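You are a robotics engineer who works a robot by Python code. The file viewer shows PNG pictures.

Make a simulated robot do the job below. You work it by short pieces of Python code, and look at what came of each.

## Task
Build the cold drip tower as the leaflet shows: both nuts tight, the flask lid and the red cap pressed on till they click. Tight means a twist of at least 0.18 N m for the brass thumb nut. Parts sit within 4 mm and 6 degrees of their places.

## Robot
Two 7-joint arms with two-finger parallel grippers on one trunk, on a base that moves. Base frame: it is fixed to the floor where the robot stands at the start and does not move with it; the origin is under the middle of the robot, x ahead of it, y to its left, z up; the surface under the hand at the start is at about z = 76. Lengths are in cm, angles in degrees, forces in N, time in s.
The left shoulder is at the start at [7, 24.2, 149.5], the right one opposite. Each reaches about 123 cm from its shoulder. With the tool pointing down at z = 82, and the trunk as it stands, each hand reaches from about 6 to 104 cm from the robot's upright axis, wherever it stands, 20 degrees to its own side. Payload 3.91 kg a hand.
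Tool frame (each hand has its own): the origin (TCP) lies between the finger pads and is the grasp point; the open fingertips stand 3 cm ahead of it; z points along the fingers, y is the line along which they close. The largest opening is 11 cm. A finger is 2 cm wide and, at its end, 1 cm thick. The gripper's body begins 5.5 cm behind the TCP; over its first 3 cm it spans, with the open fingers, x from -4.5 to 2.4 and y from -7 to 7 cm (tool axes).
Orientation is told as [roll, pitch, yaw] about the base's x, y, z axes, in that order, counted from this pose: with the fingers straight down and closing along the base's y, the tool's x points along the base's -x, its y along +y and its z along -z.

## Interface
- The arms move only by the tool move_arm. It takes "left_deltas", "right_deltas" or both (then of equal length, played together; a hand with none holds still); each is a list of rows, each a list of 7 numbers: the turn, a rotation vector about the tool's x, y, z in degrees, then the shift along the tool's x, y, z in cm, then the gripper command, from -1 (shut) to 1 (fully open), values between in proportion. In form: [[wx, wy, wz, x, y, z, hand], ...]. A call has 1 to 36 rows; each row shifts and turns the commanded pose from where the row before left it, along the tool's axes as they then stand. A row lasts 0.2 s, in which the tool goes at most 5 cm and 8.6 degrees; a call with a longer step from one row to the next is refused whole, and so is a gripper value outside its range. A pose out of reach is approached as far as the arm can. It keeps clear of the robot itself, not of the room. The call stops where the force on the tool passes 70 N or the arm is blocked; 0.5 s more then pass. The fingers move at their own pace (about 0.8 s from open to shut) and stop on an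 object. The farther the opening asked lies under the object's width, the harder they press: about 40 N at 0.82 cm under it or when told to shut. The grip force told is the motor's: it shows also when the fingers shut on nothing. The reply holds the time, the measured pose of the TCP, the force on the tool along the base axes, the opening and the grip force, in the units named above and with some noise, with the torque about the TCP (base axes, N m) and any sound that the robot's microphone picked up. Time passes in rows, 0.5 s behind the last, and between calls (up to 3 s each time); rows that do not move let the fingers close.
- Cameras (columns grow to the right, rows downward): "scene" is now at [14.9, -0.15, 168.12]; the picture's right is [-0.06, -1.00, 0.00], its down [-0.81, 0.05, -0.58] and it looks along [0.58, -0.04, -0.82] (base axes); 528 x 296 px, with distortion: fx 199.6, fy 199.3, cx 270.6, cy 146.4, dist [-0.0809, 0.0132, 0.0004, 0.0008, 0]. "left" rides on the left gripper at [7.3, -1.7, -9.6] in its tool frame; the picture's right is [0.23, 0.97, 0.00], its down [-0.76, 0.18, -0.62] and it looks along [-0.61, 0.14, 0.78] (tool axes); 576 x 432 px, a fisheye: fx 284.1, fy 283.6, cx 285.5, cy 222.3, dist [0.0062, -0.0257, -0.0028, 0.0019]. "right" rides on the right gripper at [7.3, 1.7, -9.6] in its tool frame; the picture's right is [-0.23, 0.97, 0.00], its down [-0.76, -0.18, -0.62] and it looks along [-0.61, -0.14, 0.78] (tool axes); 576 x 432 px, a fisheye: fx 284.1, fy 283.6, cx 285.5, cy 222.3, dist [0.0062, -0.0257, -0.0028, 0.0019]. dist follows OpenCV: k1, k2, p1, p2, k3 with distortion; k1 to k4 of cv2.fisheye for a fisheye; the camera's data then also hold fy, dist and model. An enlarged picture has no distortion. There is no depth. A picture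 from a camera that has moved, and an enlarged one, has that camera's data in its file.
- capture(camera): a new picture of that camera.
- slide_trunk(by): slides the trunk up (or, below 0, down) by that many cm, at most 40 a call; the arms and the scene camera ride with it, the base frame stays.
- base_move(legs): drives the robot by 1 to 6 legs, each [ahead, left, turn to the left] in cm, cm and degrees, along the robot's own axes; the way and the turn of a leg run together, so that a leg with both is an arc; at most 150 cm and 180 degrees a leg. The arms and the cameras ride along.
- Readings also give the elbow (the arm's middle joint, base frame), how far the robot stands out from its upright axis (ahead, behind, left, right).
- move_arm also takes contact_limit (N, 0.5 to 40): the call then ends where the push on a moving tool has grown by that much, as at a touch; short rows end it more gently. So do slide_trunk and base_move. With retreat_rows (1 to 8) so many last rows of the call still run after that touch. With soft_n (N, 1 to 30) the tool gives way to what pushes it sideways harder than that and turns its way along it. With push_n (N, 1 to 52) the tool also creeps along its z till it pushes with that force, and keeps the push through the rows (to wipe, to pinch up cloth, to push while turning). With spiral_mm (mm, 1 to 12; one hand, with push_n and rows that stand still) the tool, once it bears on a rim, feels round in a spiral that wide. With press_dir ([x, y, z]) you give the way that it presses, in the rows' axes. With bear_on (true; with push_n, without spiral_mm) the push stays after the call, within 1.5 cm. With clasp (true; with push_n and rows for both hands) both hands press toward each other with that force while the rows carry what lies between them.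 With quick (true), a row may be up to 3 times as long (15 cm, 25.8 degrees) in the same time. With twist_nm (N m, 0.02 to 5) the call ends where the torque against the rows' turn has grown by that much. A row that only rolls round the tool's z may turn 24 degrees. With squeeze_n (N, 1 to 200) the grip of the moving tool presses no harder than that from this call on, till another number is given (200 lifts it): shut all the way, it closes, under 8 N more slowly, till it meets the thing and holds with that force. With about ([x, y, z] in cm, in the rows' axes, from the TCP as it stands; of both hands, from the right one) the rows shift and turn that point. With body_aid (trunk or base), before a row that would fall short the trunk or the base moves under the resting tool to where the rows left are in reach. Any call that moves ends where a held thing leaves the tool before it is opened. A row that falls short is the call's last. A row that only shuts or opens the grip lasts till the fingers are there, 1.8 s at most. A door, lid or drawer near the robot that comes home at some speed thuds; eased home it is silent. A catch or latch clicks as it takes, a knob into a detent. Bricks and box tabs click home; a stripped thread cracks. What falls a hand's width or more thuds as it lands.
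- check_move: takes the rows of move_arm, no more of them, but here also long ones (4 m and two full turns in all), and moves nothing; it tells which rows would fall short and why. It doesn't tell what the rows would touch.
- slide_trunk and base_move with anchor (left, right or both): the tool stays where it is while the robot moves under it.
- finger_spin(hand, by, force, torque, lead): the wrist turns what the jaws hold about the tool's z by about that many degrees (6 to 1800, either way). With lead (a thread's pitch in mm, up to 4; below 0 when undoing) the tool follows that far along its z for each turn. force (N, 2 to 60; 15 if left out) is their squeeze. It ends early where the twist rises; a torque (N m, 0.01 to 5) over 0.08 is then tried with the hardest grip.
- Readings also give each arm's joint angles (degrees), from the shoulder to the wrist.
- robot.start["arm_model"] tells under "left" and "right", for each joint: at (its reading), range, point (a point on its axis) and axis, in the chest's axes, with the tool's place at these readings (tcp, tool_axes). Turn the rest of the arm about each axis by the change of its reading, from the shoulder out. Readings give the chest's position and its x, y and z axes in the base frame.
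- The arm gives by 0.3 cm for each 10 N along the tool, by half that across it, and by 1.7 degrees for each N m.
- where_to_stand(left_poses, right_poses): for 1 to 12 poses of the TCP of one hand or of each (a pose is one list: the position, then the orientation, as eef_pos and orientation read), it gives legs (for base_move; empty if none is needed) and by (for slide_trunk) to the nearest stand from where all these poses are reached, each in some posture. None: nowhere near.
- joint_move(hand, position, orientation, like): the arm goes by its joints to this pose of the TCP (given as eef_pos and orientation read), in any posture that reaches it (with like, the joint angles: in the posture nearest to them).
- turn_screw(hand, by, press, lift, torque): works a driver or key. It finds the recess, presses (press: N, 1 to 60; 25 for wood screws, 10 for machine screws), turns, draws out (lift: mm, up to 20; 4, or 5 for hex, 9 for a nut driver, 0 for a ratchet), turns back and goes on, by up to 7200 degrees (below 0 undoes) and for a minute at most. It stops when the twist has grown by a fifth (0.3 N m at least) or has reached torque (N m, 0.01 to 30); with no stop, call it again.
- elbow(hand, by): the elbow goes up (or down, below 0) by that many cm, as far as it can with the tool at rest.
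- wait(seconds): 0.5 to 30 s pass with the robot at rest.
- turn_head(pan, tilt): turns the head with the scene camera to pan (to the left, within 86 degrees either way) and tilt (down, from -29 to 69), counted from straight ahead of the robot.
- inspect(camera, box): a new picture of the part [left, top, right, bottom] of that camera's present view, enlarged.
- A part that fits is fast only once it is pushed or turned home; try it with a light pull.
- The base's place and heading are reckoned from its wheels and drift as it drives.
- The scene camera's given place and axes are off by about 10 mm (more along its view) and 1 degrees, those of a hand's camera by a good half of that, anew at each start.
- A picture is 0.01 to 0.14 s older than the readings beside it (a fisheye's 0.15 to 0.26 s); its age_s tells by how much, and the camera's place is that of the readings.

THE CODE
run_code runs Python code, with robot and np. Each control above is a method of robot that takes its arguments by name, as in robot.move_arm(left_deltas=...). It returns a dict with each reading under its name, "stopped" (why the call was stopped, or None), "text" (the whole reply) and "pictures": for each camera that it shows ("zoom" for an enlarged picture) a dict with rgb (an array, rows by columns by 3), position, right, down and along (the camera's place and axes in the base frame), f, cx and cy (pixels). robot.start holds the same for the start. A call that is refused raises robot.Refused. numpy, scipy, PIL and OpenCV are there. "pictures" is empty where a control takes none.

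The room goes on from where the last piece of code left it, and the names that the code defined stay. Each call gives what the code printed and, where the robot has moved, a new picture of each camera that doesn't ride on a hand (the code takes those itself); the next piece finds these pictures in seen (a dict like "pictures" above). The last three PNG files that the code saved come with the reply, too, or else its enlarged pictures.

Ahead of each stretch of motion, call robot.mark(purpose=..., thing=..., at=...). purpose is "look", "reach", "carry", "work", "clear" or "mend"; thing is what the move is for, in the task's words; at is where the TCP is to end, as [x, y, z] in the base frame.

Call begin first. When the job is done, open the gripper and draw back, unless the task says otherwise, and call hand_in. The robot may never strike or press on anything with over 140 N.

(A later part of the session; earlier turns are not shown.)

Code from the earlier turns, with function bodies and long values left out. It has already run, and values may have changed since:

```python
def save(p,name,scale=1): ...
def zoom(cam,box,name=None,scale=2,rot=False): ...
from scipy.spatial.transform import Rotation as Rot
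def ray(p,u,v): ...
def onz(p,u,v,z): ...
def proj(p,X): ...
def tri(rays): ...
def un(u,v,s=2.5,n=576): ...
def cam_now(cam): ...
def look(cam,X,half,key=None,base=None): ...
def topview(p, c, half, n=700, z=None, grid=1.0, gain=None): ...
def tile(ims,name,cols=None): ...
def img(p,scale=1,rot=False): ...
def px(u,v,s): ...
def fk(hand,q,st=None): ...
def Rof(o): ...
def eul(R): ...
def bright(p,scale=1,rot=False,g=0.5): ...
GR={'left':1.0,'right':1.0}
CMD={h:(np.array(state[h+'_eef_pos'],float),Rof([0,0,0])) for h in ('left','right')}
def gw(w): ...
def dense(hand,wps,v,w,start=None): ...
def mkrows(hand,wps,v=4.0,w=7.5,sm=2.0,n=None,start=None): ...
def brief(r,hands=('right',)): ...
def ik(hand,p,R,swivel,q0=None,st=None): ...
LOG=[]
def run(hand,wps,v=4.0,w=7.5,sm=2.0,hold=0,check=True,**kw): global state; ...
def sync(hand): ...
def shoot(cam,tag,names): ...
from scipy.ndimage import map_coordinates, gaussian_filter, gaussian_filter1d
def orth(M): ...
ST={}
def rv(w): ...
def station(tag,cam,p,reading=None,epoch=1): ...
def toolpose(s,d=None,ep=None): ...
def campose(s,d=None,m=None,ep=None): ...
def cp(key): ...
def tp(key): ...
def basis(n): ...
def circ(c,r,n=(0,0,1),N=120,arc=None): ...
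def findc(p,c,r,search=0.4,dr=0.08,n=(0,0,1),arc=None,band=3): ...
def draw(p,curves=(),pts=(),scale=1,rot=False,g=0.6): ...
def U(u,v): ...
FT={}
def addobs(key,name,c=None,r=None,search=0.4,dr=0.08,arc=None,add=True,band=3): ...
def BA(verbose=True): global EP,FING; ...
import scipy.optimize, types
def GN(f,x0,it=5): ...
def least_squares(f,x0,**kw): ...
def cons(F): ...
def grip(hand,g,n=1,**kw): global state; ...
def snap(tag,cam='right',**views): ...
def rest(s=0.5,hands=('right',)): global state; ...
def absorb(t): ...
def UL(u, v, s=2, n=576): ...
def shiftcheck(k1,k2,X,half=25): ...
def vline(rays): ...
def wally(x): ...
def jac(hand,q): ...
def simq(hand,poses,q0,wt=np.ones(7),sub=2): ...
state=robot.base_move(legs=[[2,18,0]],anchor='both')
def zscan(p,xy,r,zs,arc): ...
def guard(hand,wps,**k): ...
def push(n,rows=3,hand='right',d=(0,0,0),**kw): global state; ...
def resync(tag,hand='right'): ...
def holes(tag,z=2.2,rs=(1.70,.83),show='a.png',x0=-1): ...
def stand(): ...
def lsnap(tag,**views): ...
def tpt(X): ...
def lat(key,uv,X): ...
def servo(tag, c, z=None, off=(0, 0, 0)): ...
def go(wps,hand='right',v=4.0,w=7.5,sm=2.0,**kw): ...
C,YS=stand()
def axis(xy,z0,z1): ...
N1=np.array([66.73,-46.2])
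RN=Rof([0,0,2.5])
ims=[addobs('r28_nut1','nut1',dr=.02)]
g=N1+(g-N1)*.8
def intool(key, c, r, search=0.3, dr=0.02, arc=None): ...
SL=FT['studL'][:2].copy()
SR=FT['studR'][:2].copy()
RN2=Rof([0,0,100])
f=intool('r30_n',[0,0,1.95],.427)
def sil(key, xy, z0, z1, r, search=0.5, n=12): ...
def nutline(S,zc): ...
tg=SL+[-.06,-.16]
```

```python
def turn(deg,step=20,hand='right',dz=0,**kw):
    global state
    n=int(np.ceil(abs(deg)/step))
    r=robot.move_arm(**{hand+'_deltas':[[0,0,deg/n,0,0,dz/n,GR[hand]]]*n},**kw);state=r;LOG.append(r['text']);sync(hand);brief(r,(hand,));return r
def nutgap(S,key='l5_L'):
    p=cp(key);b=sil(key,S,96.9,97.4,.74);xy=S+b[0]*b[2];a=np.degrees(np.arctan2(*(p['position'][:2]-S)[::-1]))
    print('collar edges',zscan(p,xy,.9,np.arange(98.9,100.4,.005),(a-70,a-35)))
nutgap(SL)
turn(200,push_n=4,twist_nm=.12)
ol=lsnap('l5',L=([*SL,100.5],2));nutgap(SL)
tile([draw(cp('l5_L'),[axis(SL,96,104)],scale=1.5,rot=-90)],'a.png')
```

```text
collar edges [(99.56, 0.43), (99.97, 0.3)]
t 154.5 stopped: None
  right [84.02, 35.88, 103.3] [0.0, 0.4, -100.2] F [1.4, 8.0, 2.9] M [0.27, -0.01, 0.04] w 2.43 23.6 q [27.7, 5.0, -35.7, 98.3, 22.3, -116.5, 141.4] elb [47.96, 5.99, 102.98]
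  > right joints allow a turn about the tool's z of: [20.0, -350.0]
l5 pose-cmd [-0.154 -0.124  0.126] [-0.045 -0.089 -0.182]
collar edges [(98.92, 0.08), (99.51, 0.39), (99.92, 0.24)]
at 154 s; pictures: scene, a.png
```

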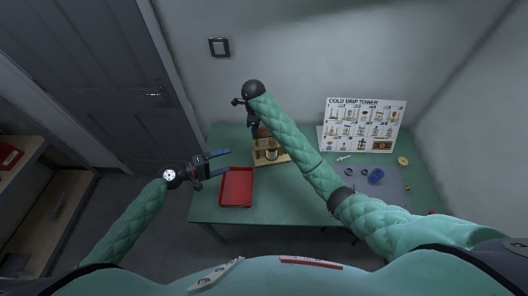

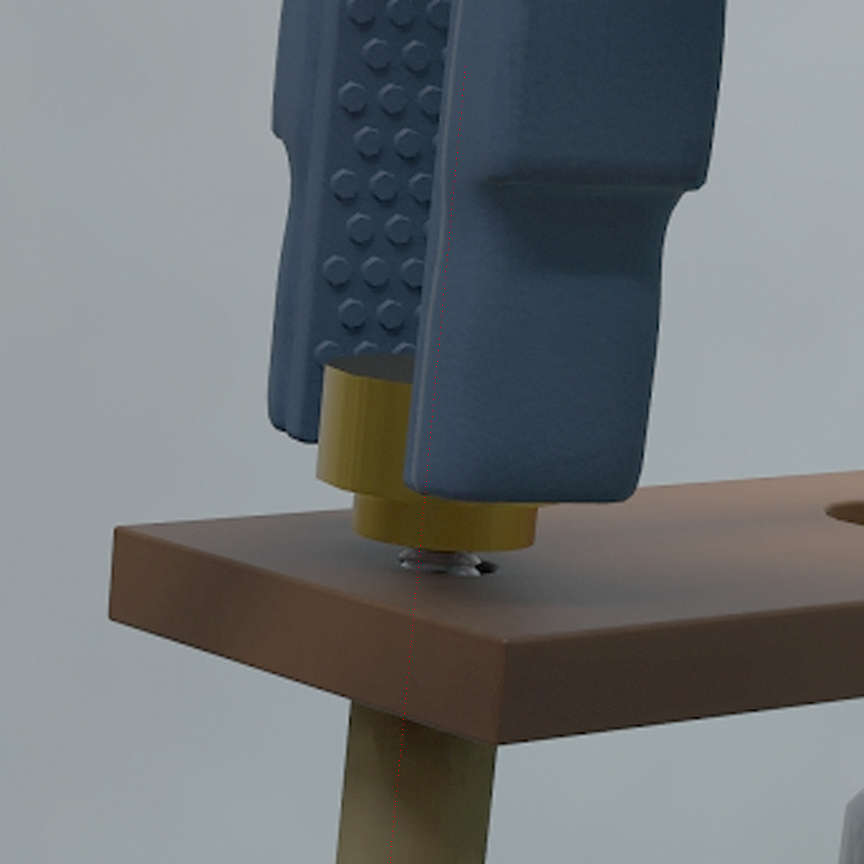

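```python
run('right',[(CMD['right'][0]+[.02,.11,0],)],sm=.01,check=False)
state=robot.finger_spin(hand='right',by=1200,force=15,torque=0.26,lead=1.25);brief(state);LOG.append(state['text'])
ol=lsnap('l5',L=([*SL,100.5],2));nutgap(SL)
tile([draw(cp('l5_L'),[axis(SL,96,104)],scale=1.5,rot=-90)],'a.png')
```

```text
t 155.1 stopped: None
  right [84.01, 35.9, 103.29] [-0.1, 0.1, -100.4] F [0.3, 3.8, 4.4] M [0.22, -0.02, 0.03] w 2.43 23.4 q [29.3, 6.8, -38.2, 98.2, 25.3, -115.5, 144.3] elb [48.88, 4.04, 103.66]
  > right joints allow a turn about the tool's z of: [20.0, -350.0]
t 212.6 stopped: None
  right [84.6, 36.04, 102.76] [0.0, 0.2, -131.6] F [-0.5, 0.3, -0.7] M [-0.02, 0.0, -0.01] w 3.92 0.2 q [28.0, 4.8, -36.0, 97.2, 22.0, -115.7, 172.7] elb [48.04, 6.27, 103.04]
  > fingers rolled: 522.0
  > strokes: 11
l5 pose-cmd [-0.194 -0.094  0.126] [-0.045 -0.089 -0.182]
collar edges [(98.92, 0.17), (98.99, 0.05), (99.23, 0.04), (99.34, 0.21), (99.38, 0.19), (99.45, 0.1), (99.81, 0.03)]
at 213 s; pictures: scene, a.png
```

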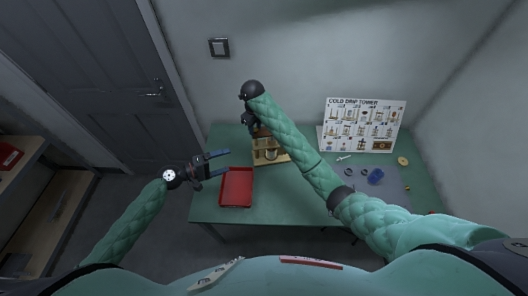

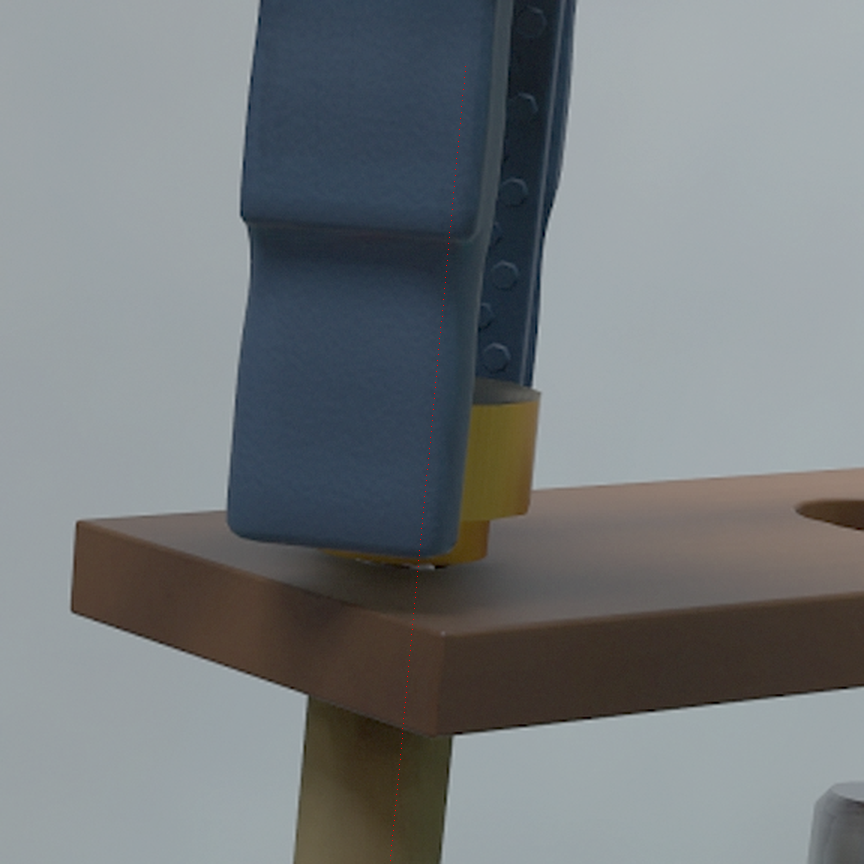

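```python
print(state['text'])
ol=lsnap('l6',L=([*SL,100.5],2),R=([*SR,100],3),w=([*C,90],15))
o=snap('r32',n=(tpt([0,0,3]),2.5),w=(tpt([-3,0,3]),6))
os_=snap('s5','scene',stand=([*C,88],12))
tile([draw(cp('l6_w'),[axis(SL,78,104),axis(SR,78,104),circ([*C,78.85],3.7)],scale=1.5,rot=-90),draw(tp('r32_n'),[axis([0,0],1,5.5)],scale=1.5,rot=True)],'a.png')
tile([draw(cp('s5_stand'),[axis(SL,78,101),axis(SR,78,101),circ([*C,78.85],3.7)],scale=2.5)],'b.png')
print(sil('l6_L',SL,96.9,97.4,.74,search=.8),sil('l6_R',SR,96.9,97.4,.74,search=.8))
f=intool('r32_n',[0,0,1.8],.427,search=.6)
P,R=toolpose(ST['r32']);print(P+R@f['c3'])
```

```text
time: 212.6
left_eef_pos: [67.54, 49.12, 102.33]
left_orientation: [-78.2, 0.0, 24.6]
left_contact_force: [-0.7, -0.5, 0.3]
left_mean force: [0.0, -0.08, 0.16]
left_moment: [0.01, 0.04, 0.0]
left_grip_width: 11.04
left_finger_force: 0.0
left_joint angles: [-11.1, 38.7, -17.7, 119.9, 96.8, -37.0, 22.1]
left_elbow: [15.56, 90.06, 106.9]
right_eef_pos: [84.6, 36.04, 102.76]
right_orientation: [0.0, 0.2, -131.6]
right_contact_force: [-0.5, 0.3, -0.7]
right_mean force: [0.19, -0.09, 0.26]
right_moment: [-0.02, 0.0, -0.01]
right_grip_width: 3.92
right_finger_force: 0.2
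right_joint angles: [28.0, 4.8, -36.0, 97.2, 22.0, -115.7, 172.7]
right_elbow: [48.04, 6.27, 103.04]
trunk travel left (down, up): [-94.0, 0.0]
robot x, y, heading: [13.27, 32.89, -0.5]
stands out: [80.2, 27.0, 67.2, 34.4]
chest position: [14.02, 33.28, 149.51]
chest axes: [[1.0, -0.0023, -0.0062], [0.0023, 1.0, -0.0027], [0.0062, 0.0027, 1.0]]
head pan, tilt: [-3.6, 54.1]
fingers rolled: 522.0
strokes: 11
l6 pose-cmd [-0.194 -0.094  0.126] [-0.045 -0.089 -0.182]
r32 pose-cmd [ 0.596  0.042 -0.576] [ -0.093   0.038 -31.396]
(np.float64(0.23500000000000099), np.float64(0.745), array([0.56 , 0.829])) (np.float64(-0.05999999999999939), np.float64(0.75), array([0.75 , 0.662]))
r32_n at z [-0.152  0.021  1.8  ] 0.431 by size [-0.083  0.038  1.693] 0.27 119
[ 84.615  35.951 101.031]
at 213 s; pictures: a.png, b.png
```

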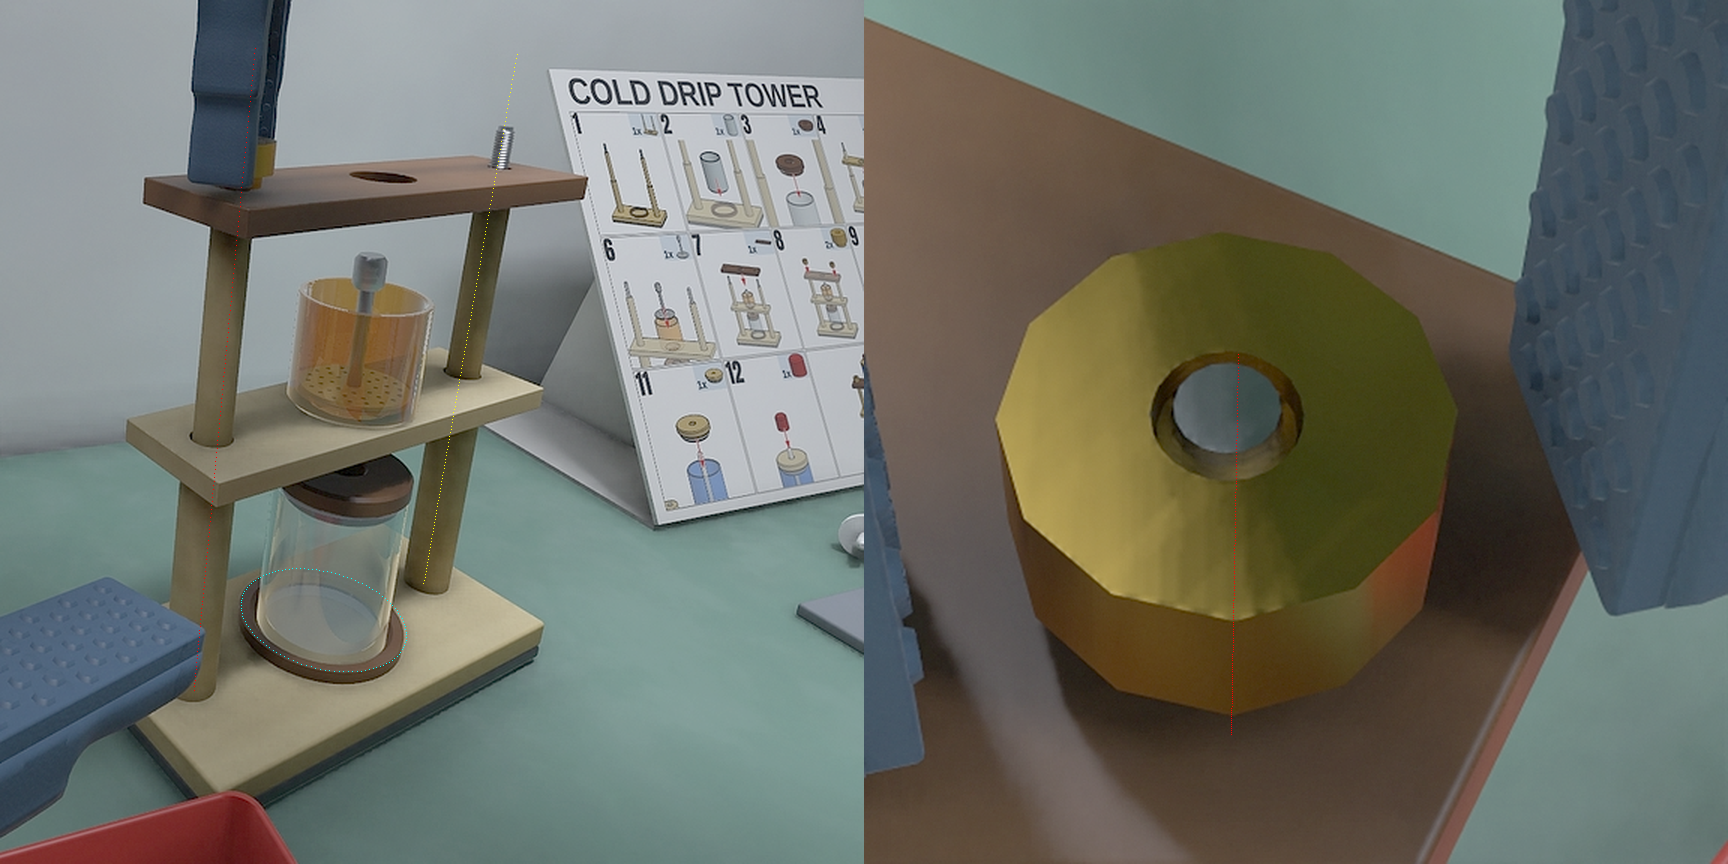

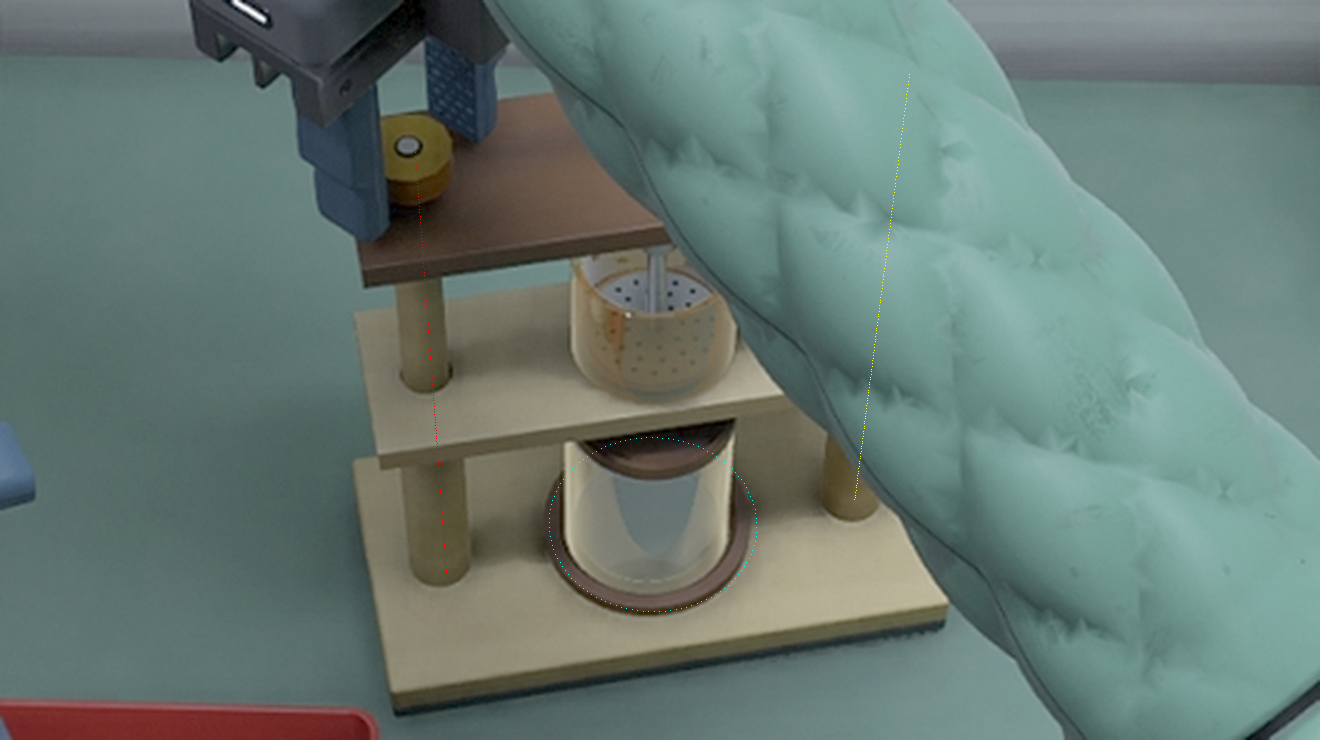

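```python
sync('right')
print(robot.check_move(right_deltas=[[0,0,-22,0,0,0,gw(3.9)]]*15)['text'])
GR['right']=gw(3.9)
n=15;state=robot.move_arm(right_deltas=[[0,0,-22,0,0,-.01,gw(3.9)]]*n+[[0,0,0,0,0,0,gw(3.9)]]);brief(state);sync('right')
o=snap('r33',n=(tpt([0,0,3]),2.5))
f=intool('r33_n',[0,0,1.85],.427,search=.6)
tile([draw(tp('r33_n'),[axis([0,0],1,5.5)],pts=[f['pts']],scale=1.5,rot=True)],'a.png')
```

```text
every row is in reach
t 216.9 stopped: None
  right [84.52, 36.09, 102.92] [-0.2, 0.1, -161.5] F [-0.4, 0.0, 0.6] M [0.03, -0.04, -0.03] w 3.92 0.0 q [68.2, 24.7, -91.5, 97.4, 68.4, -81.8, -124.1] elb [66.85, -10.98, 130.41]
  > right joints allow a turn about the tool's z of: [330.0, -50.0]
r33 pose-cmd [-0.041 -0.007 -0.014] [ 0.042 -0.079 -0.048]
r33_n at z [0.044 0.103 1.85 ] 0.424 by size [-0.014  0.089  1.943] 0.25 116
at 217 s; pictures: scene, a.png
```

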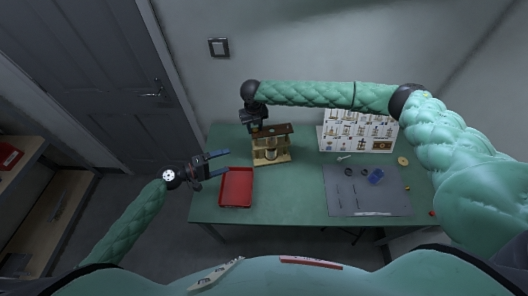

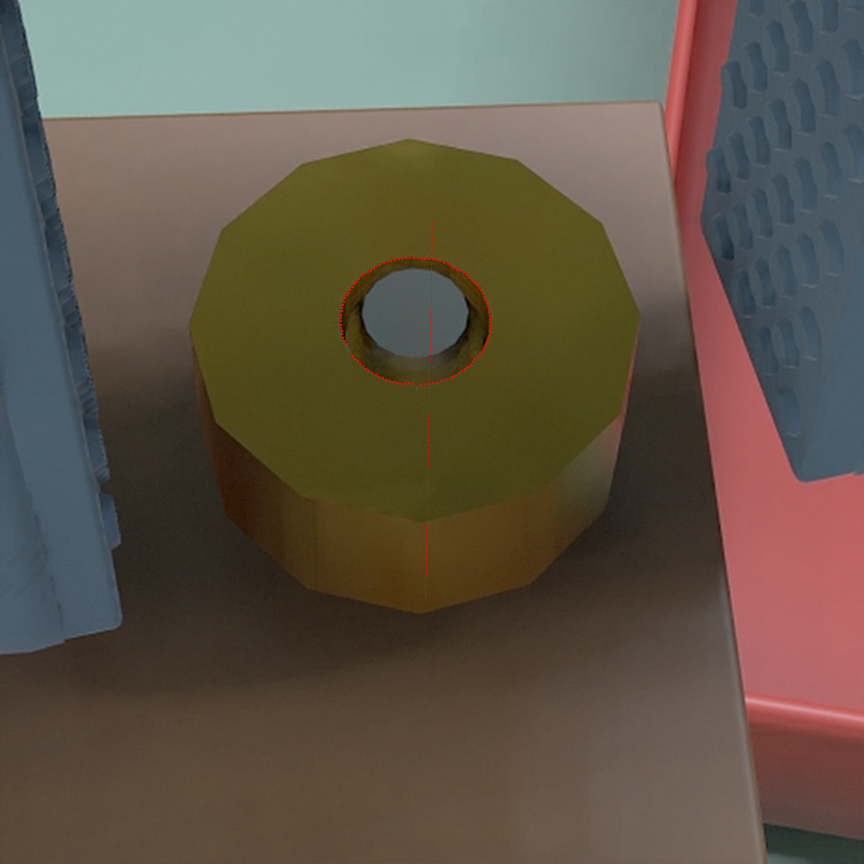

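```python
grip('right',-1,squeeze_n=14)
turn(300,step=15,dz=.1,twist_nm=.1)
SL=np.array([84.58,35.95])
ol=lsnap('l5',L=([*SL,100.5],2));nutgap(SL)
o=snap('r33',n=(tpt([0,0,3]),2.5))
tile([draw(tp('r33_n'),[axis([0,0],1,5.5)],scale=1.5,rot=True),draw(cp('l5_L'),[axis(SL,96,104)],scale=1.5,rot=-90)],'a.png')
```

```text
t 218.5 stopped: None
  right [84.62, 36.0, 102.93] [0.0, 0.1, -161.7] F [-0.1, -1.5, 1.3] M [0.03, 0.04, -0.01] w 2.52 11.7 q [68.3, 24.7, -91.6, 97.3, 68.4, -82.0, -124.1] elb [67.15, -10.63, 130.64]
  > right joints allow a turn about the tool's z of: [330.0, -50.0]
t 222.9 stopped: None
  right [84.52, 36.18, 102.75] [0.2, -0.1, -101.3] F [0.5, 0.5, 3.2] M [0.07, 0.12, 0.02] w 2.51 11.7 q [37.0, 14.1, -50.0, 97.2, 38.1, -109.1, 155.7] elb [53.99, -2.19, 108.47]
  > right joints allow a turn about the tool's z of: [30.0, -350.0]
l5 pose-cmd [-0.194 -0.08   0.147] [-0.027 -0.14  -0.187]
collar edges [(99.08, 0.04), (99.1, 0.04), (99.14, 0.05), (99.22, 0.19), (99.59, 0.04), (99.63, 0.1), (99.68, 0.04)]
r33 pose-cmd [ 0.048 -0.024  0.078] [ 0.044 -0.002 -0.049]
at 223 s; pictures: scene, a.png
```

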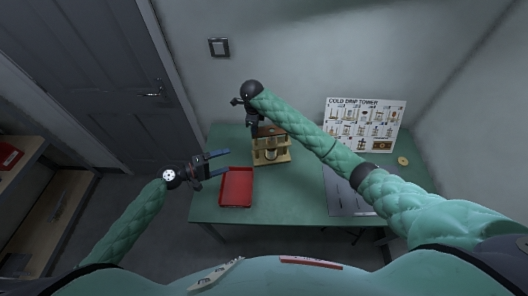

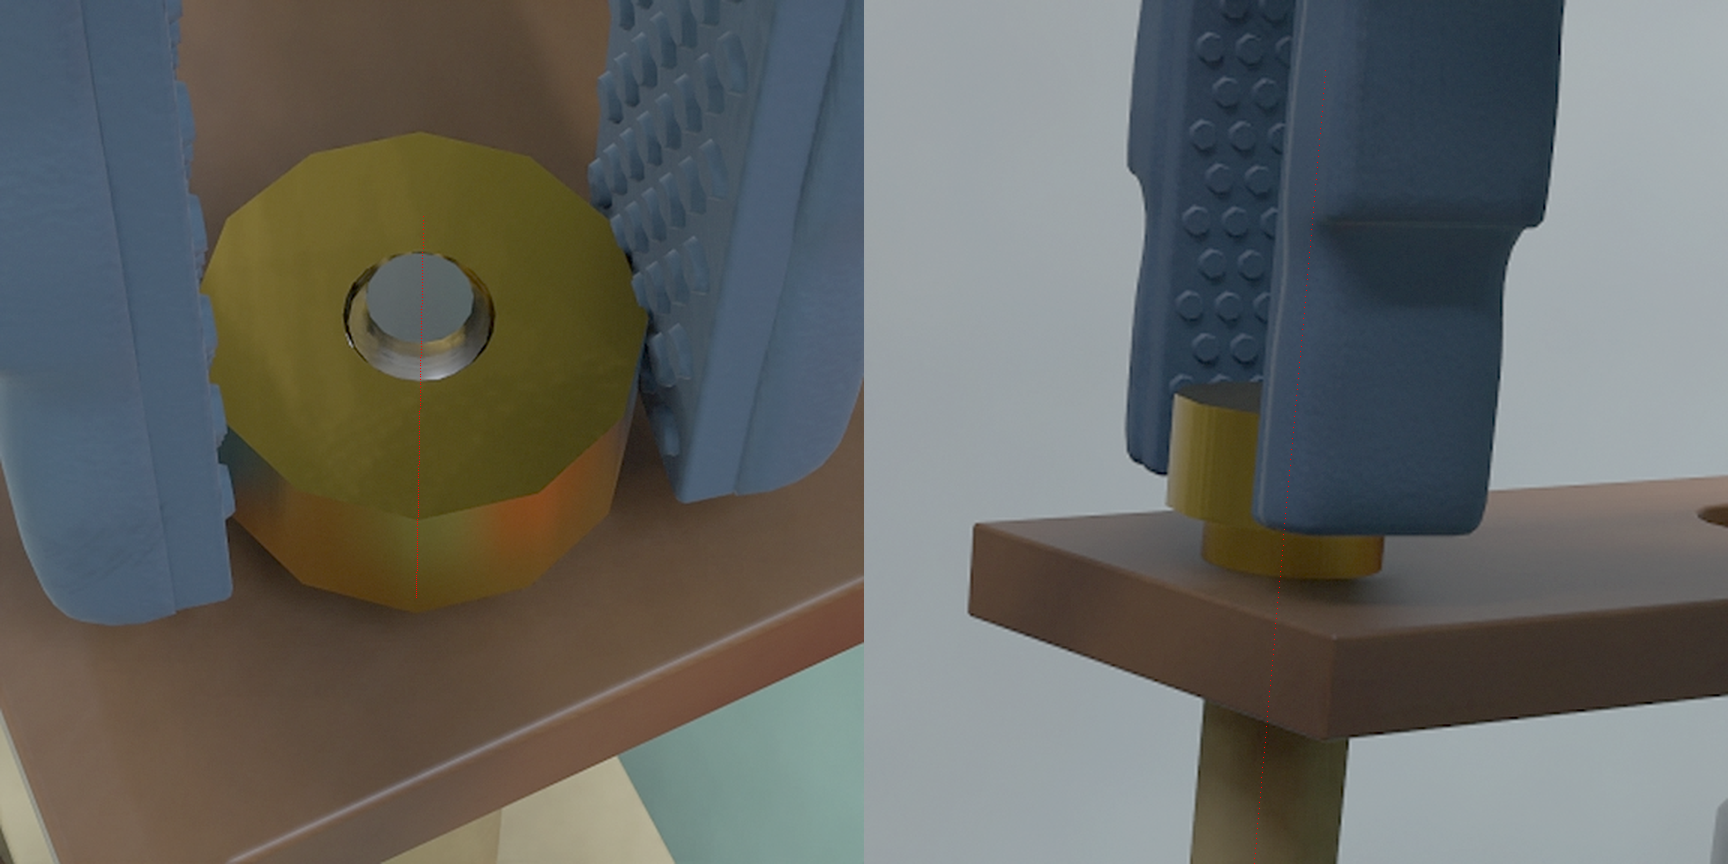

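```python
def rewind(deg):
    global state
    grip('right',gw(3.6))
    n=int(np.ceil(deg/23));state=robot.move_arm(right_deltas=[[0,0,-deg/n,0,0,0,gw(3.6)]]*n);brief(state);sync('right')
rewind(180)
grip('right',-1,squeeze_n=35)
turn(150,step=5,dz=.03,twist_nm=.2)
rest()
ol=lsnap('l5',L=([*SL,100.5],2));nutgap(SL)
o=snap('r33',n=(tpt([0,0,3]),2.5))
tile([draw(tp('r33_n'),[axis([0,0],1,5.5)],scale=1.5,rot=True),draw(cp('l5_L'),[axis(SL,96,104)],scale=1.5,rot=-90)],'a.png')
```

```text
t 223.7 stopped: None
  right [84.65, 36.02, 102.7] [0.1, -0.1, -101.4] F [-0.3, 0.2, 0.7] M [0.01, 0.02, -0.02] w 3.57 0.2 q [37.0, 14.1, -50.0, 97.1, 37.9, -109.1, 155.8] elb [53.99, -2.19, 108.47]
  > right joints allow a turn about the tool's z of: [30.0, -350.0]
t 226.2 stopped: None
  right [84.63, 36.04, 102.82] [-0.2, -0.2, 78.5] F [0.4, 0.3, 0.9] M [-0.01, 0.0, 0.04] w 3.57 0.1 q [59.8, 24.2, -81.0, 97.3, 61.8, -89.0, -7.6] elb [64.13, -10.4, 124.34]
  > right joints allow a turn about the tool's z of: [210.0, -170.0]
t 227.3 stopped: None
  right [84.59, 35.99, 102.82] [-0.1, -0.1, 78.5] F [-0.8, -1.8, 0.9] M [-0.01, -0.06, -0.01] w 2.46 31.4 q [59.8, 24.2, -81.0, 97.2, 61.9, -89.2, -7.7] elb [64.13, -10.4, 124.34]
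  > right joints allow a turn about the tool's z of: [210.0, -170.0]
t 231.7 stopped: stopped in row 18 (right hand): the torque grew by the amount asked; the commanded pose is now the measured one
  right [84.7, 35.96, 102.74] [0.2, 0.1, -5.3] F [-0.7, 2.5, -0.6] M [0.11, 0.04, -0.11] w 2.46 31.1 q [50.4, 21.8, -68.5, 97.1, 54.0, -97.4, 70.9] elb [60.46, -8.8, 117.73]
  > right joints allow a turn about the tool's z of: [120.0, -250.0]
  > stopped in row 18 (right hand): the torque grew by the amount asked; the commanded pose is now the measured one
t 232.2 stopped: None
  right [84.7, 35.96, 102.74] [0.3, 0.2, -5.0] F [0.1, 2.7, 0.0] M [0.12, 0.02, -0.07] w 2.46 31.6 q [50.4, 21.8, -68.5, 97.1, 54.0, -97.4, 70.7] elb [60.46, -8.8, 117.73]
l5 pose-cmd [-0.184 -0.099  0.126] [-0.044 -0.09  -0.183]
collar edges [(99.06, 0.12), (99.19, 0.22), (99.32, 0.04), (99.34, 0.03), (99.46, 0.13), (99.47, 0.13), (99.48, 0.13), (99.53, 0.13), (99.55, 0.13), (99.6, 0.11), (100.09, 0.03), (100.13, 0.03), (100.35, 0.05), (100.36, 0.04)]
r33 pose-cmd [-0.049  0.091 -0.017] [0.061 0.062 0.267]
at 232 s; pictures: scene, a.png
```

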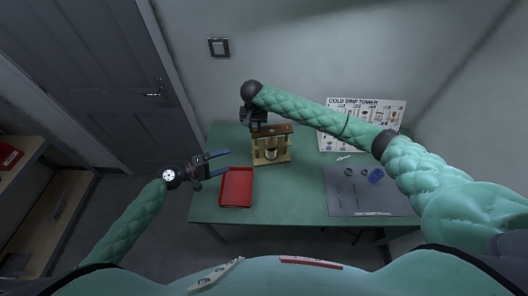

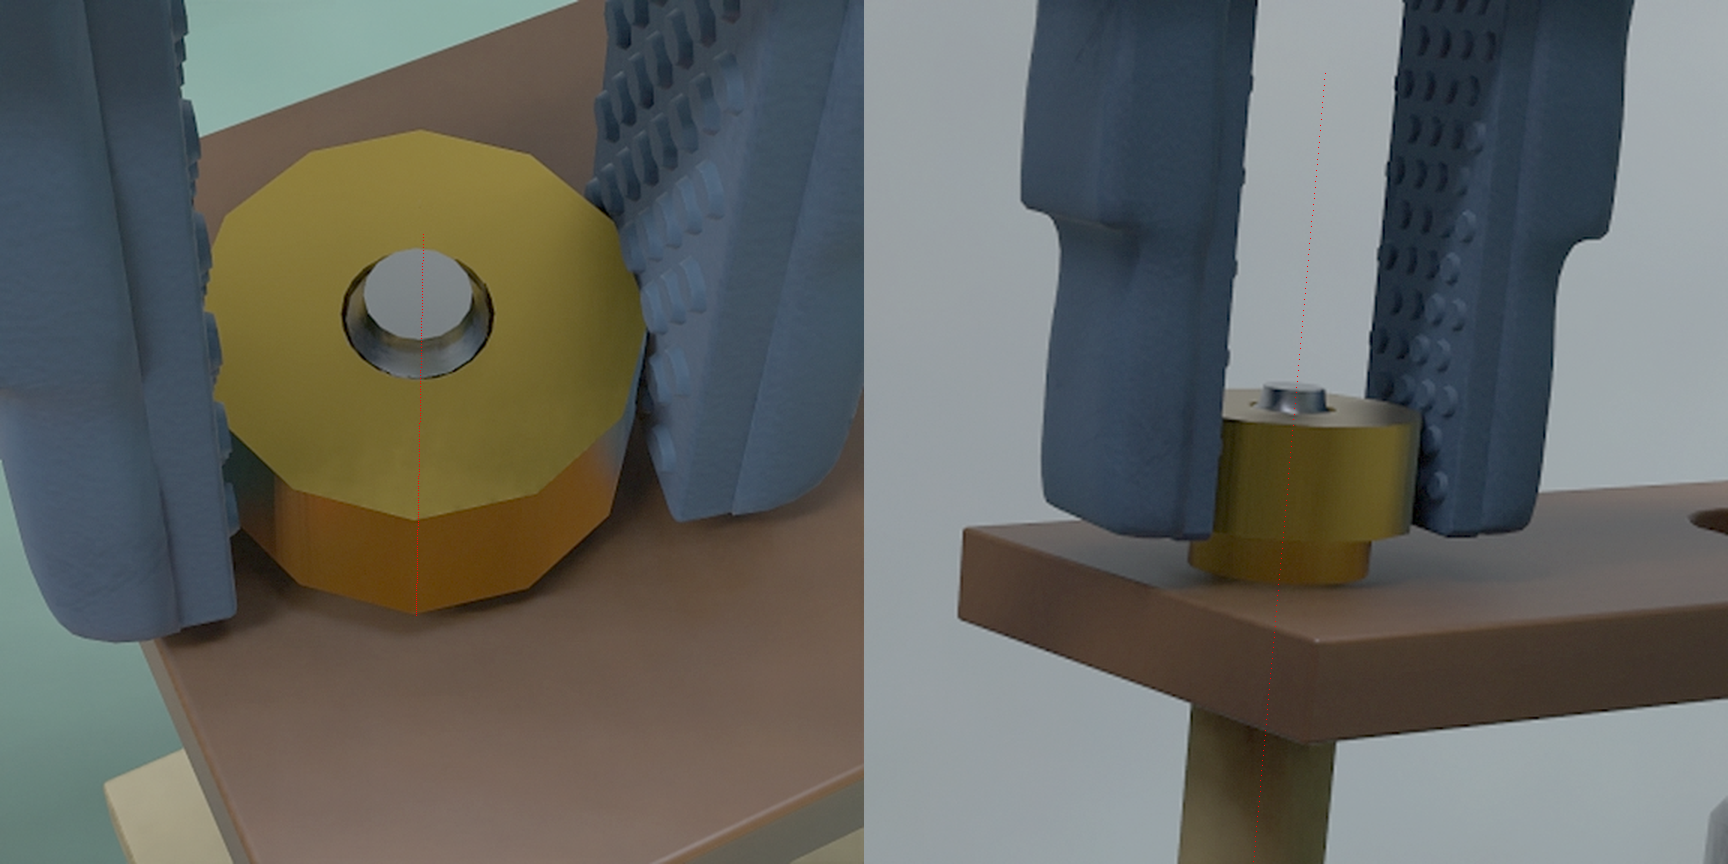

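```python
turn(4,step=2)
```

```text
t 232.9 stopped: None
  right [84.7, 35.96, 102.74] [0.2, 0.2, -8.5] F [0.3, 2.5, 0.2] M [0.08, -0.02, 0.29] w 2.46 31.4 q [49.9, 21.6, -67.8, 97.1, 53.6, -97.8, 73.7] elb [60.44, -8.35, 117.33]
  > right joints allow a turn about the tool's z of: [120.0, -260.0]
at 233 s; pictures: scene
```

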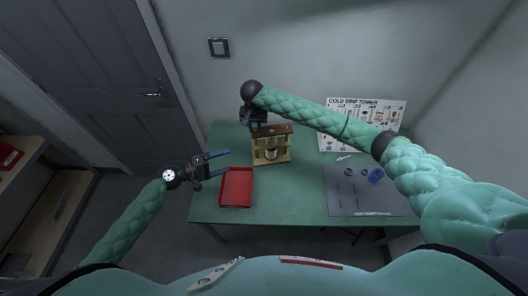

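```python
robot.mark(purpose='clear',thing='brass thumb nut',at=[*map(float,SL),108])
grip('right',gw(4))
def fit3d(keys,c,n,r,search=.2,P=cp):
    c=np.array(c,float);n=np.array(n,float)
    for it in range(3):
        fs=[findc(P(k),c,r,search=search,dr=.02,n=n,band=6 if it==0 else 3) for k in keys]
        def f(x):
            nn=Rot.from_rotvec(x[3]*basis(n)[0]+x[4]*basis(n)[1]).apply(n);o=[]
            for j,(k,ff) in enumerate(zip(keys,fs)):
                p=P(k);uv=ff['pts'];d=p['along']+((uv[:,0]-p['cx'])/p['f'])[:,None]*p['right']+((uv[:,1]-p['cy'])/p['f'])[:,None]*p['down']
                cc=x[:3]+x[5+3*j:8+3*j];X=p['position']+d*(((cc-p['position'])@nn)/(d@nn))[:,None];o+=[(np.linalg.norm(X-cc,axis=1)-r)/.01,x[5+3*j:8+3*j]/.08]
            return np.concatenate(o)
        x=scipy.optimize.least_squares(f,np.r_[c,0,0,np.zeros(3*len(keys))]).x
        n=Rot.from_rotvec(x[3]*basis(n)[0]+x[4]*basis(n)[1]).apply(n);n/=np.linalg.norm(n);c=x[:3]
    print('c',c,'n',n,'tilt',np.degrees(np.arccos(abs(n[2]))),'az',np.degrees(np.arctan2(n[1],n[0])),[(q['n'],round(q['rms'],2)) for q in fs],x[5:])
    return c,n,x[5:].reshape(-1,3)
keys=['r28_nut2','r29_nut2','r20_nut2','r8_nut2']
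c2,n2,dd=fit3d(keys,[62.14,-40.27,77.9],[-.07,-.78,.62],.427)
def nutcurves(c,n): return [circ(c,.427,n),circ(c,1.3,n,N=200),circ(c-1.2*n,1.3,n,N=200),circ(c-1.6*n,.9,n)]
tile([draw(cp(k),nutcurves(c2+d_,n2),rot=True) for k,d_ in zip(keys,dd)],'a.png',2)
```

```text
t 233.8 stopped: None
  right [84.72, 35.91, 102.73] [0.1, 0.2, -9.0] F [-0.6, -0.4, 1.1] M [-0.02, -0.01, -0.01] w 4.02 0.0 q [49.8, 21.5, -67.8, 97.0, 53.6, -97.9, 74.2] elb [60.07, -8.16, 117.26]
  > right joints allow a turn about the tool's z of: [120.0, -260.0]
c [ 62.185 -40.311  77.834] n [-0.06  -0.781  0.622] tilt 51.531576682991506 az -94.4265436103648 [(120, 0.17), (120, 0.17), (120, 0.28), (120, 0.16)] [-0.024  0.005  0.051  0.037 -0.038 -0.024  0.009  0.053  0.105 -0.022 -0.021 -0.131]
at 234 s; pictures: scene, a.png
```

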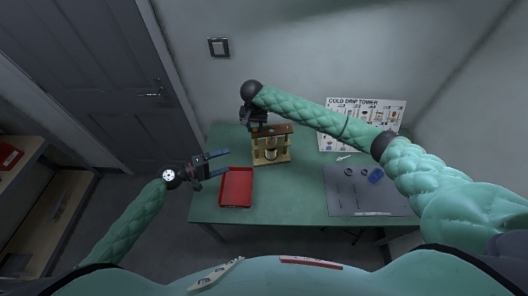

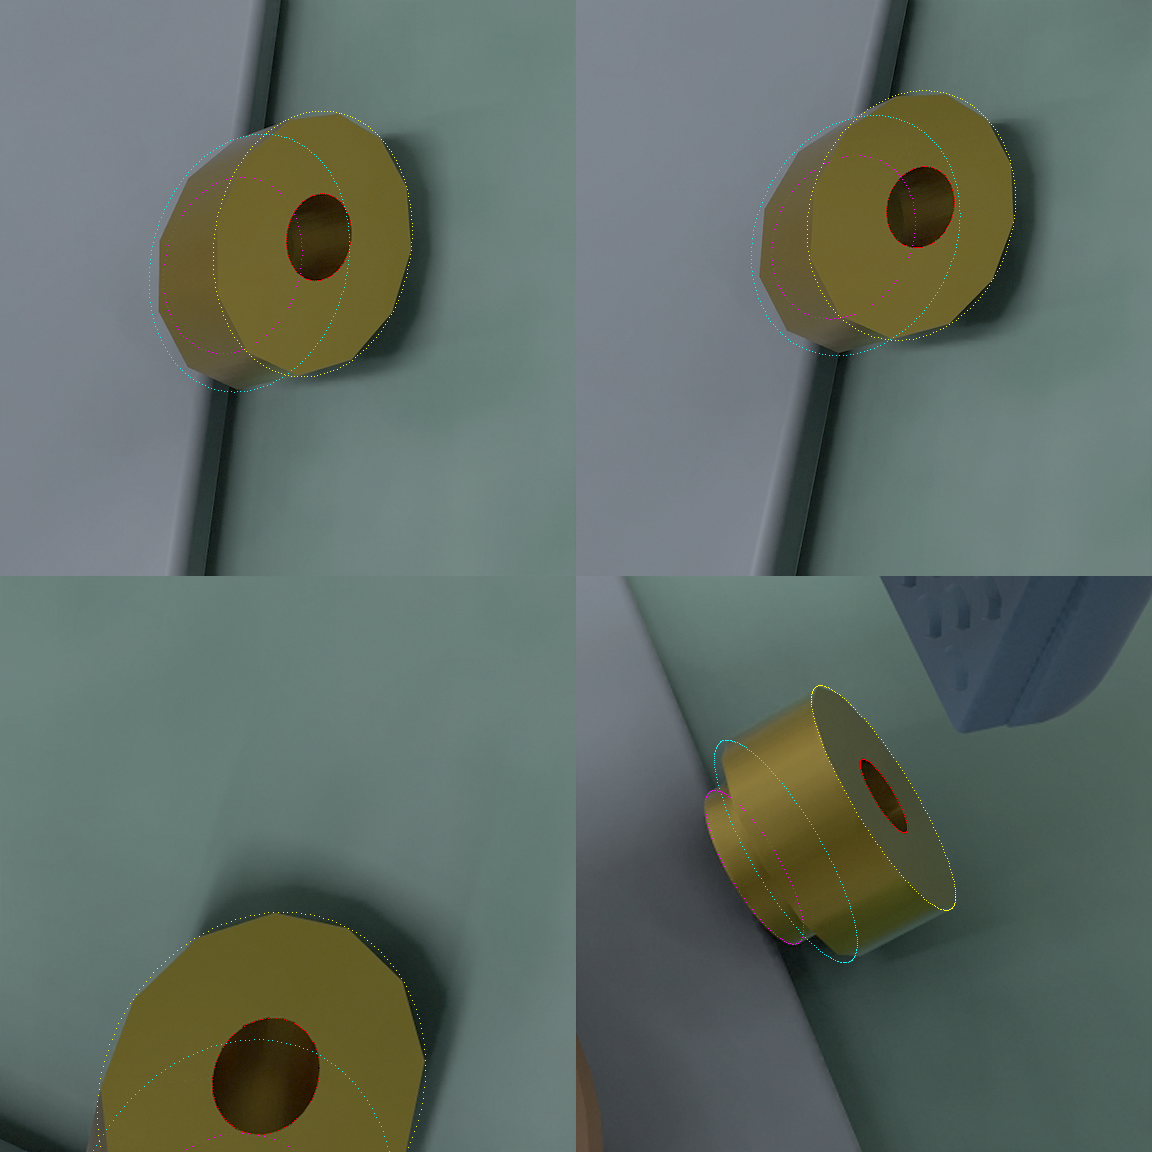

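```python
o=snap('r34',R=([86.4,21.15,100.5],3),L=([84.66,36,100.9],2),C=([85.5,28.6,99.2],2.5))
ims=[addobs('r34_R','x',[86.45,21.15,100.96],.3,search=.5,dr=.02,add=False),addobs('r34_L','x',[84.66,36,100.96],.3,search=.3,dr=.02,add=False),addobs('r34_C','x',[85.5,28.5,99.2],1.31,search=.5,dr=.02,add=False)]
az2=np.degrees(np.arctan2(n2[1],n2[0]));tau=28;al=51.5-tau
RG=Rof([0,0,az2+180])@rv([0,-tau,0]);print(RG,RG.T@n2)
hc=c2-.55*n2+[0,0,.03];g2=hc-RG[:,2]*2.35;print(g2,'wrist',g2-18.3*RG[:,2],'cam',g2+RG@[9.6,2,-10.5])
sync('right')
robot.mark(purpose='reach',thing='second brass thumb nut',at=[*map(float,g2)])
go([([84.7,35.9,107.5],None,None,3),([80,24,108.5],[0,0,5]),([70,-22,98],[0,0,75]),(g2-9*RG[:,2]+[.5,2.5,1],RG),(g2-4*RG[:,2],RG,None,2)],hold=2)
o=snap('r35',n=(hc,2.5))
c3,n3,_=fit3d(['r35_n'],c2,n2,.427)
tile(ims+[draw(cp('r35_n'),nutcurves(c3,n3),rot=True)],'a.png',2)
```

```text
r34 pose-cmd [-0.01   0.052 -0.024] [-0.07   0.087 -0.501]
r34_R x [ 86.494  21.225 100.96 ] 0.301 rms 0.23 112
r34_L x [ 84.793  36.174 100.96 ] 0.302 rms 0.28 116
r34_C x [85.58  28.653 99.2  ] 1.306 rms 0.47 75
[[-0.068 -0.997  0.036]
 [-0.88   0.077  0.468]
 [-0.469  0.    -0.883]] [ 0.399 -0.    -0.917]
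[ 62.133 -40.982  79.597] wrist [ 61.47  -49.547  95.755] cam [ 59.105 -54.193  84.361]
rows 28 elbow-wall 11.7 elbow zmin 117.6 qmin [  26.   21.  -73.   74.   54. -101. -119.] qmax [ 52.  85. -66. 117. 129. -48.  75.] end [ 27. -44. 137.]
t 240.4 stopped: None
  right [62.2, -42.62, 82.92] [0.0, -28.2, 85.5] F [-0.5, -0.6, -0.2] M [-0.01, 0.0, 0.01] w 4.02 0.1 q [26.2, 77.9, -72.5, 73.8, 128.7, -50.8, -118.5] elb [27.36, -43.73, 136.16]
  > right joints allow a turn about the tool's z of: [300.0, -50.0]
r35 pose-cmd [ 0.207  0.147 -0.22 ] [ 0.084  0.001 -0.046]
c [ 62.239 -40.158  77.888] n [-0.031 -0.769  0.639] tilt 50.31378470561616 az -92.30807528069373 [(117, 0.22)] [-0. -0. -0.]
at 240 s; pictures: scene, a.png
```

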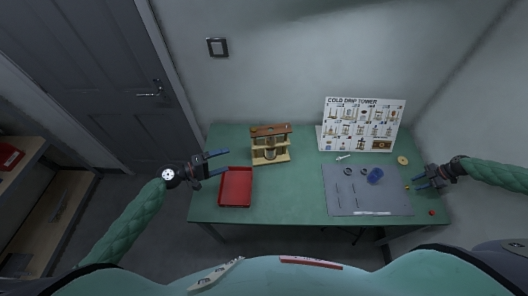

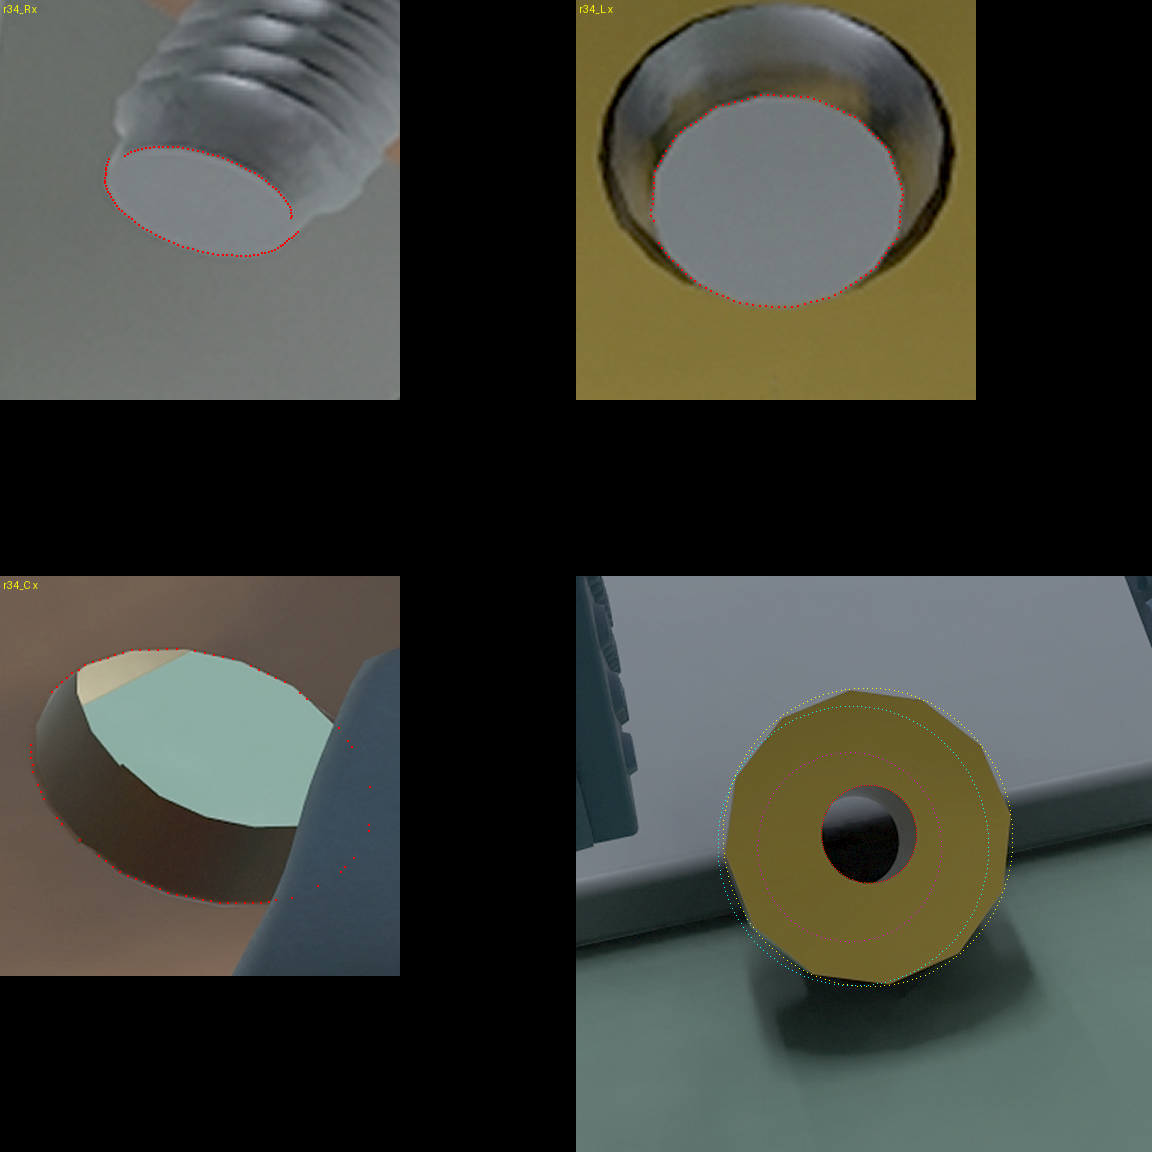

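```python
P,R=toolpose(ST['r35']);CMD['right']=(P,RG);g2=g2+(c3-c2)*[1,.7,.5]
go([(g2,RG,gw(3.7))],v=1.3,sm=1.5,hold=1)
assert np.linalg.norm(state['right_contact_force'])<3
grip('right',-1,squeeze_n=25)
SR=np.array([86.47,21.17])
RQ=Rof([0,0,180])@rv([0,al,0]);nt=RG.T@n2;print(RQ@nt)
nb=np.array([0,0,2.35])-1.05*nt   # nut's bottom face in the tool frame
tq=np.r_[SR,101.7]-RQ@nb;print(tq)
robot.mark(purpose='carry',thing='second brass thumb nut',at=[*map(float,tq-[0,0,2.1])])
go([(g2+[0,0,5],None,None,2.5),([66,-28,97],Rof([0,0,100])@rv([0,-15,0])),([80,12,109],Rof([0,0,168])@rv([0,al-3,0])),(tq+[0,0,4],RQ,None,3),(tq,RQ,None,1.3)],hold=2)
o=snap('r36',n=(tpt([0,0,2.35]),2.5))
c4,n4,_=fit3d(['r36_n'],np.array([0,0,2.35])+.55*nt,nt,.425,search=.3,P=tp)
ol=lsnap('l5',L=([*SR,101],2));nutline(SR,101.7)
tile([draw(tp('r36_n'),nutcurves(c4,n4),scale=1.5,rot=True),draw(cp('l5_L'),[axis(SR,96,104)],scale=1.5,rot=-90)],'a.png')
```

```text
rows 5 elbow-wall 12.7 elbow zmin 133.7 qmin [  26.   75.  -73.   72.  127.  -51. -118.] qmax [  26.   78.  -73.   74.  128.  -49. -118.] end [ 28. -43. 134.]
t 241.7 stopped: None
  right [62.06, -40.96, 79.54] [0.1, -28.3, 85.5] F [0.1, 0.4, -0.3] M [-0.04, -0.02, -0.03] w 3.73 0.1 q [25.0, 75.1, -72.4, 72.3, 127.9, -49.1, -118.5] elb [28.25, -42.69, 133.99]
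  > right joints allow a turn about the tool's z of: [300.0, -50.0]
t 242.7 stopped: None
  right [62.1, -40.94, 79.57] [-0.1, -28.3, 85.7] F [-0.1, -1.1, 0.6] M [-0.02, 0.02, 0.0] w 2.51 22.4 q [24.9, 75.1, -72.3, 72.3, 128.1, -49.1, -118.7] elb [28.25, -42.69, 133.99]
  > right joints allow a turn about the tool's z of: [300.0, -50.0]
[0.001 0.    1.   ]
[ 85.534  21.17  104.905]
rows 27 elbow-wall 11.2 elbow zmin 125.8 qmin [  26.   40.  -80.   73.   41.  -85. -117.] qmax [ 59.  84. -70. 121. 127. -49. -84.] end [ 56. -24. 126.]
t 249.2 stopped: None
  right [85.11, 21.1, 105.16] [-0.1, 23.8, -179.9] F [0.0, 1.5, 0.0] M [0.01, 0.0, 0.02] w 2.51 22.4 q [56.8, 41.4, -80.0, 112.9, 39.5, -79.7, -108.0] elb [56.08, -24.63, 126.35]
  > right joints allow a turn about the tool's z of: [280.0, -100.0]
r36 pose-cmd [-0.373 -0.042  0.246] [ 0.05  -0.383  0.135]
c [0.522 0.03  1.782] n [ 0.4    0.016 -0.916] tilt 23.589267753109542 az 2.240188597980082 [(116, 0.3)] [-0. -0.  0.]
l5 pose-cmd [-0.124 -0.174  0.144] [-0.032 -0.087 -0.133]
collar (np.float64(-0.03499999999999959), np.float64(0.9350000000000002)) post (np.float64(-0.1699999999999997), np.float64(0.75)) nut left of stud by 0.135 [0.748 0.664]
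at 249 s; pictures: scene, a.png
```

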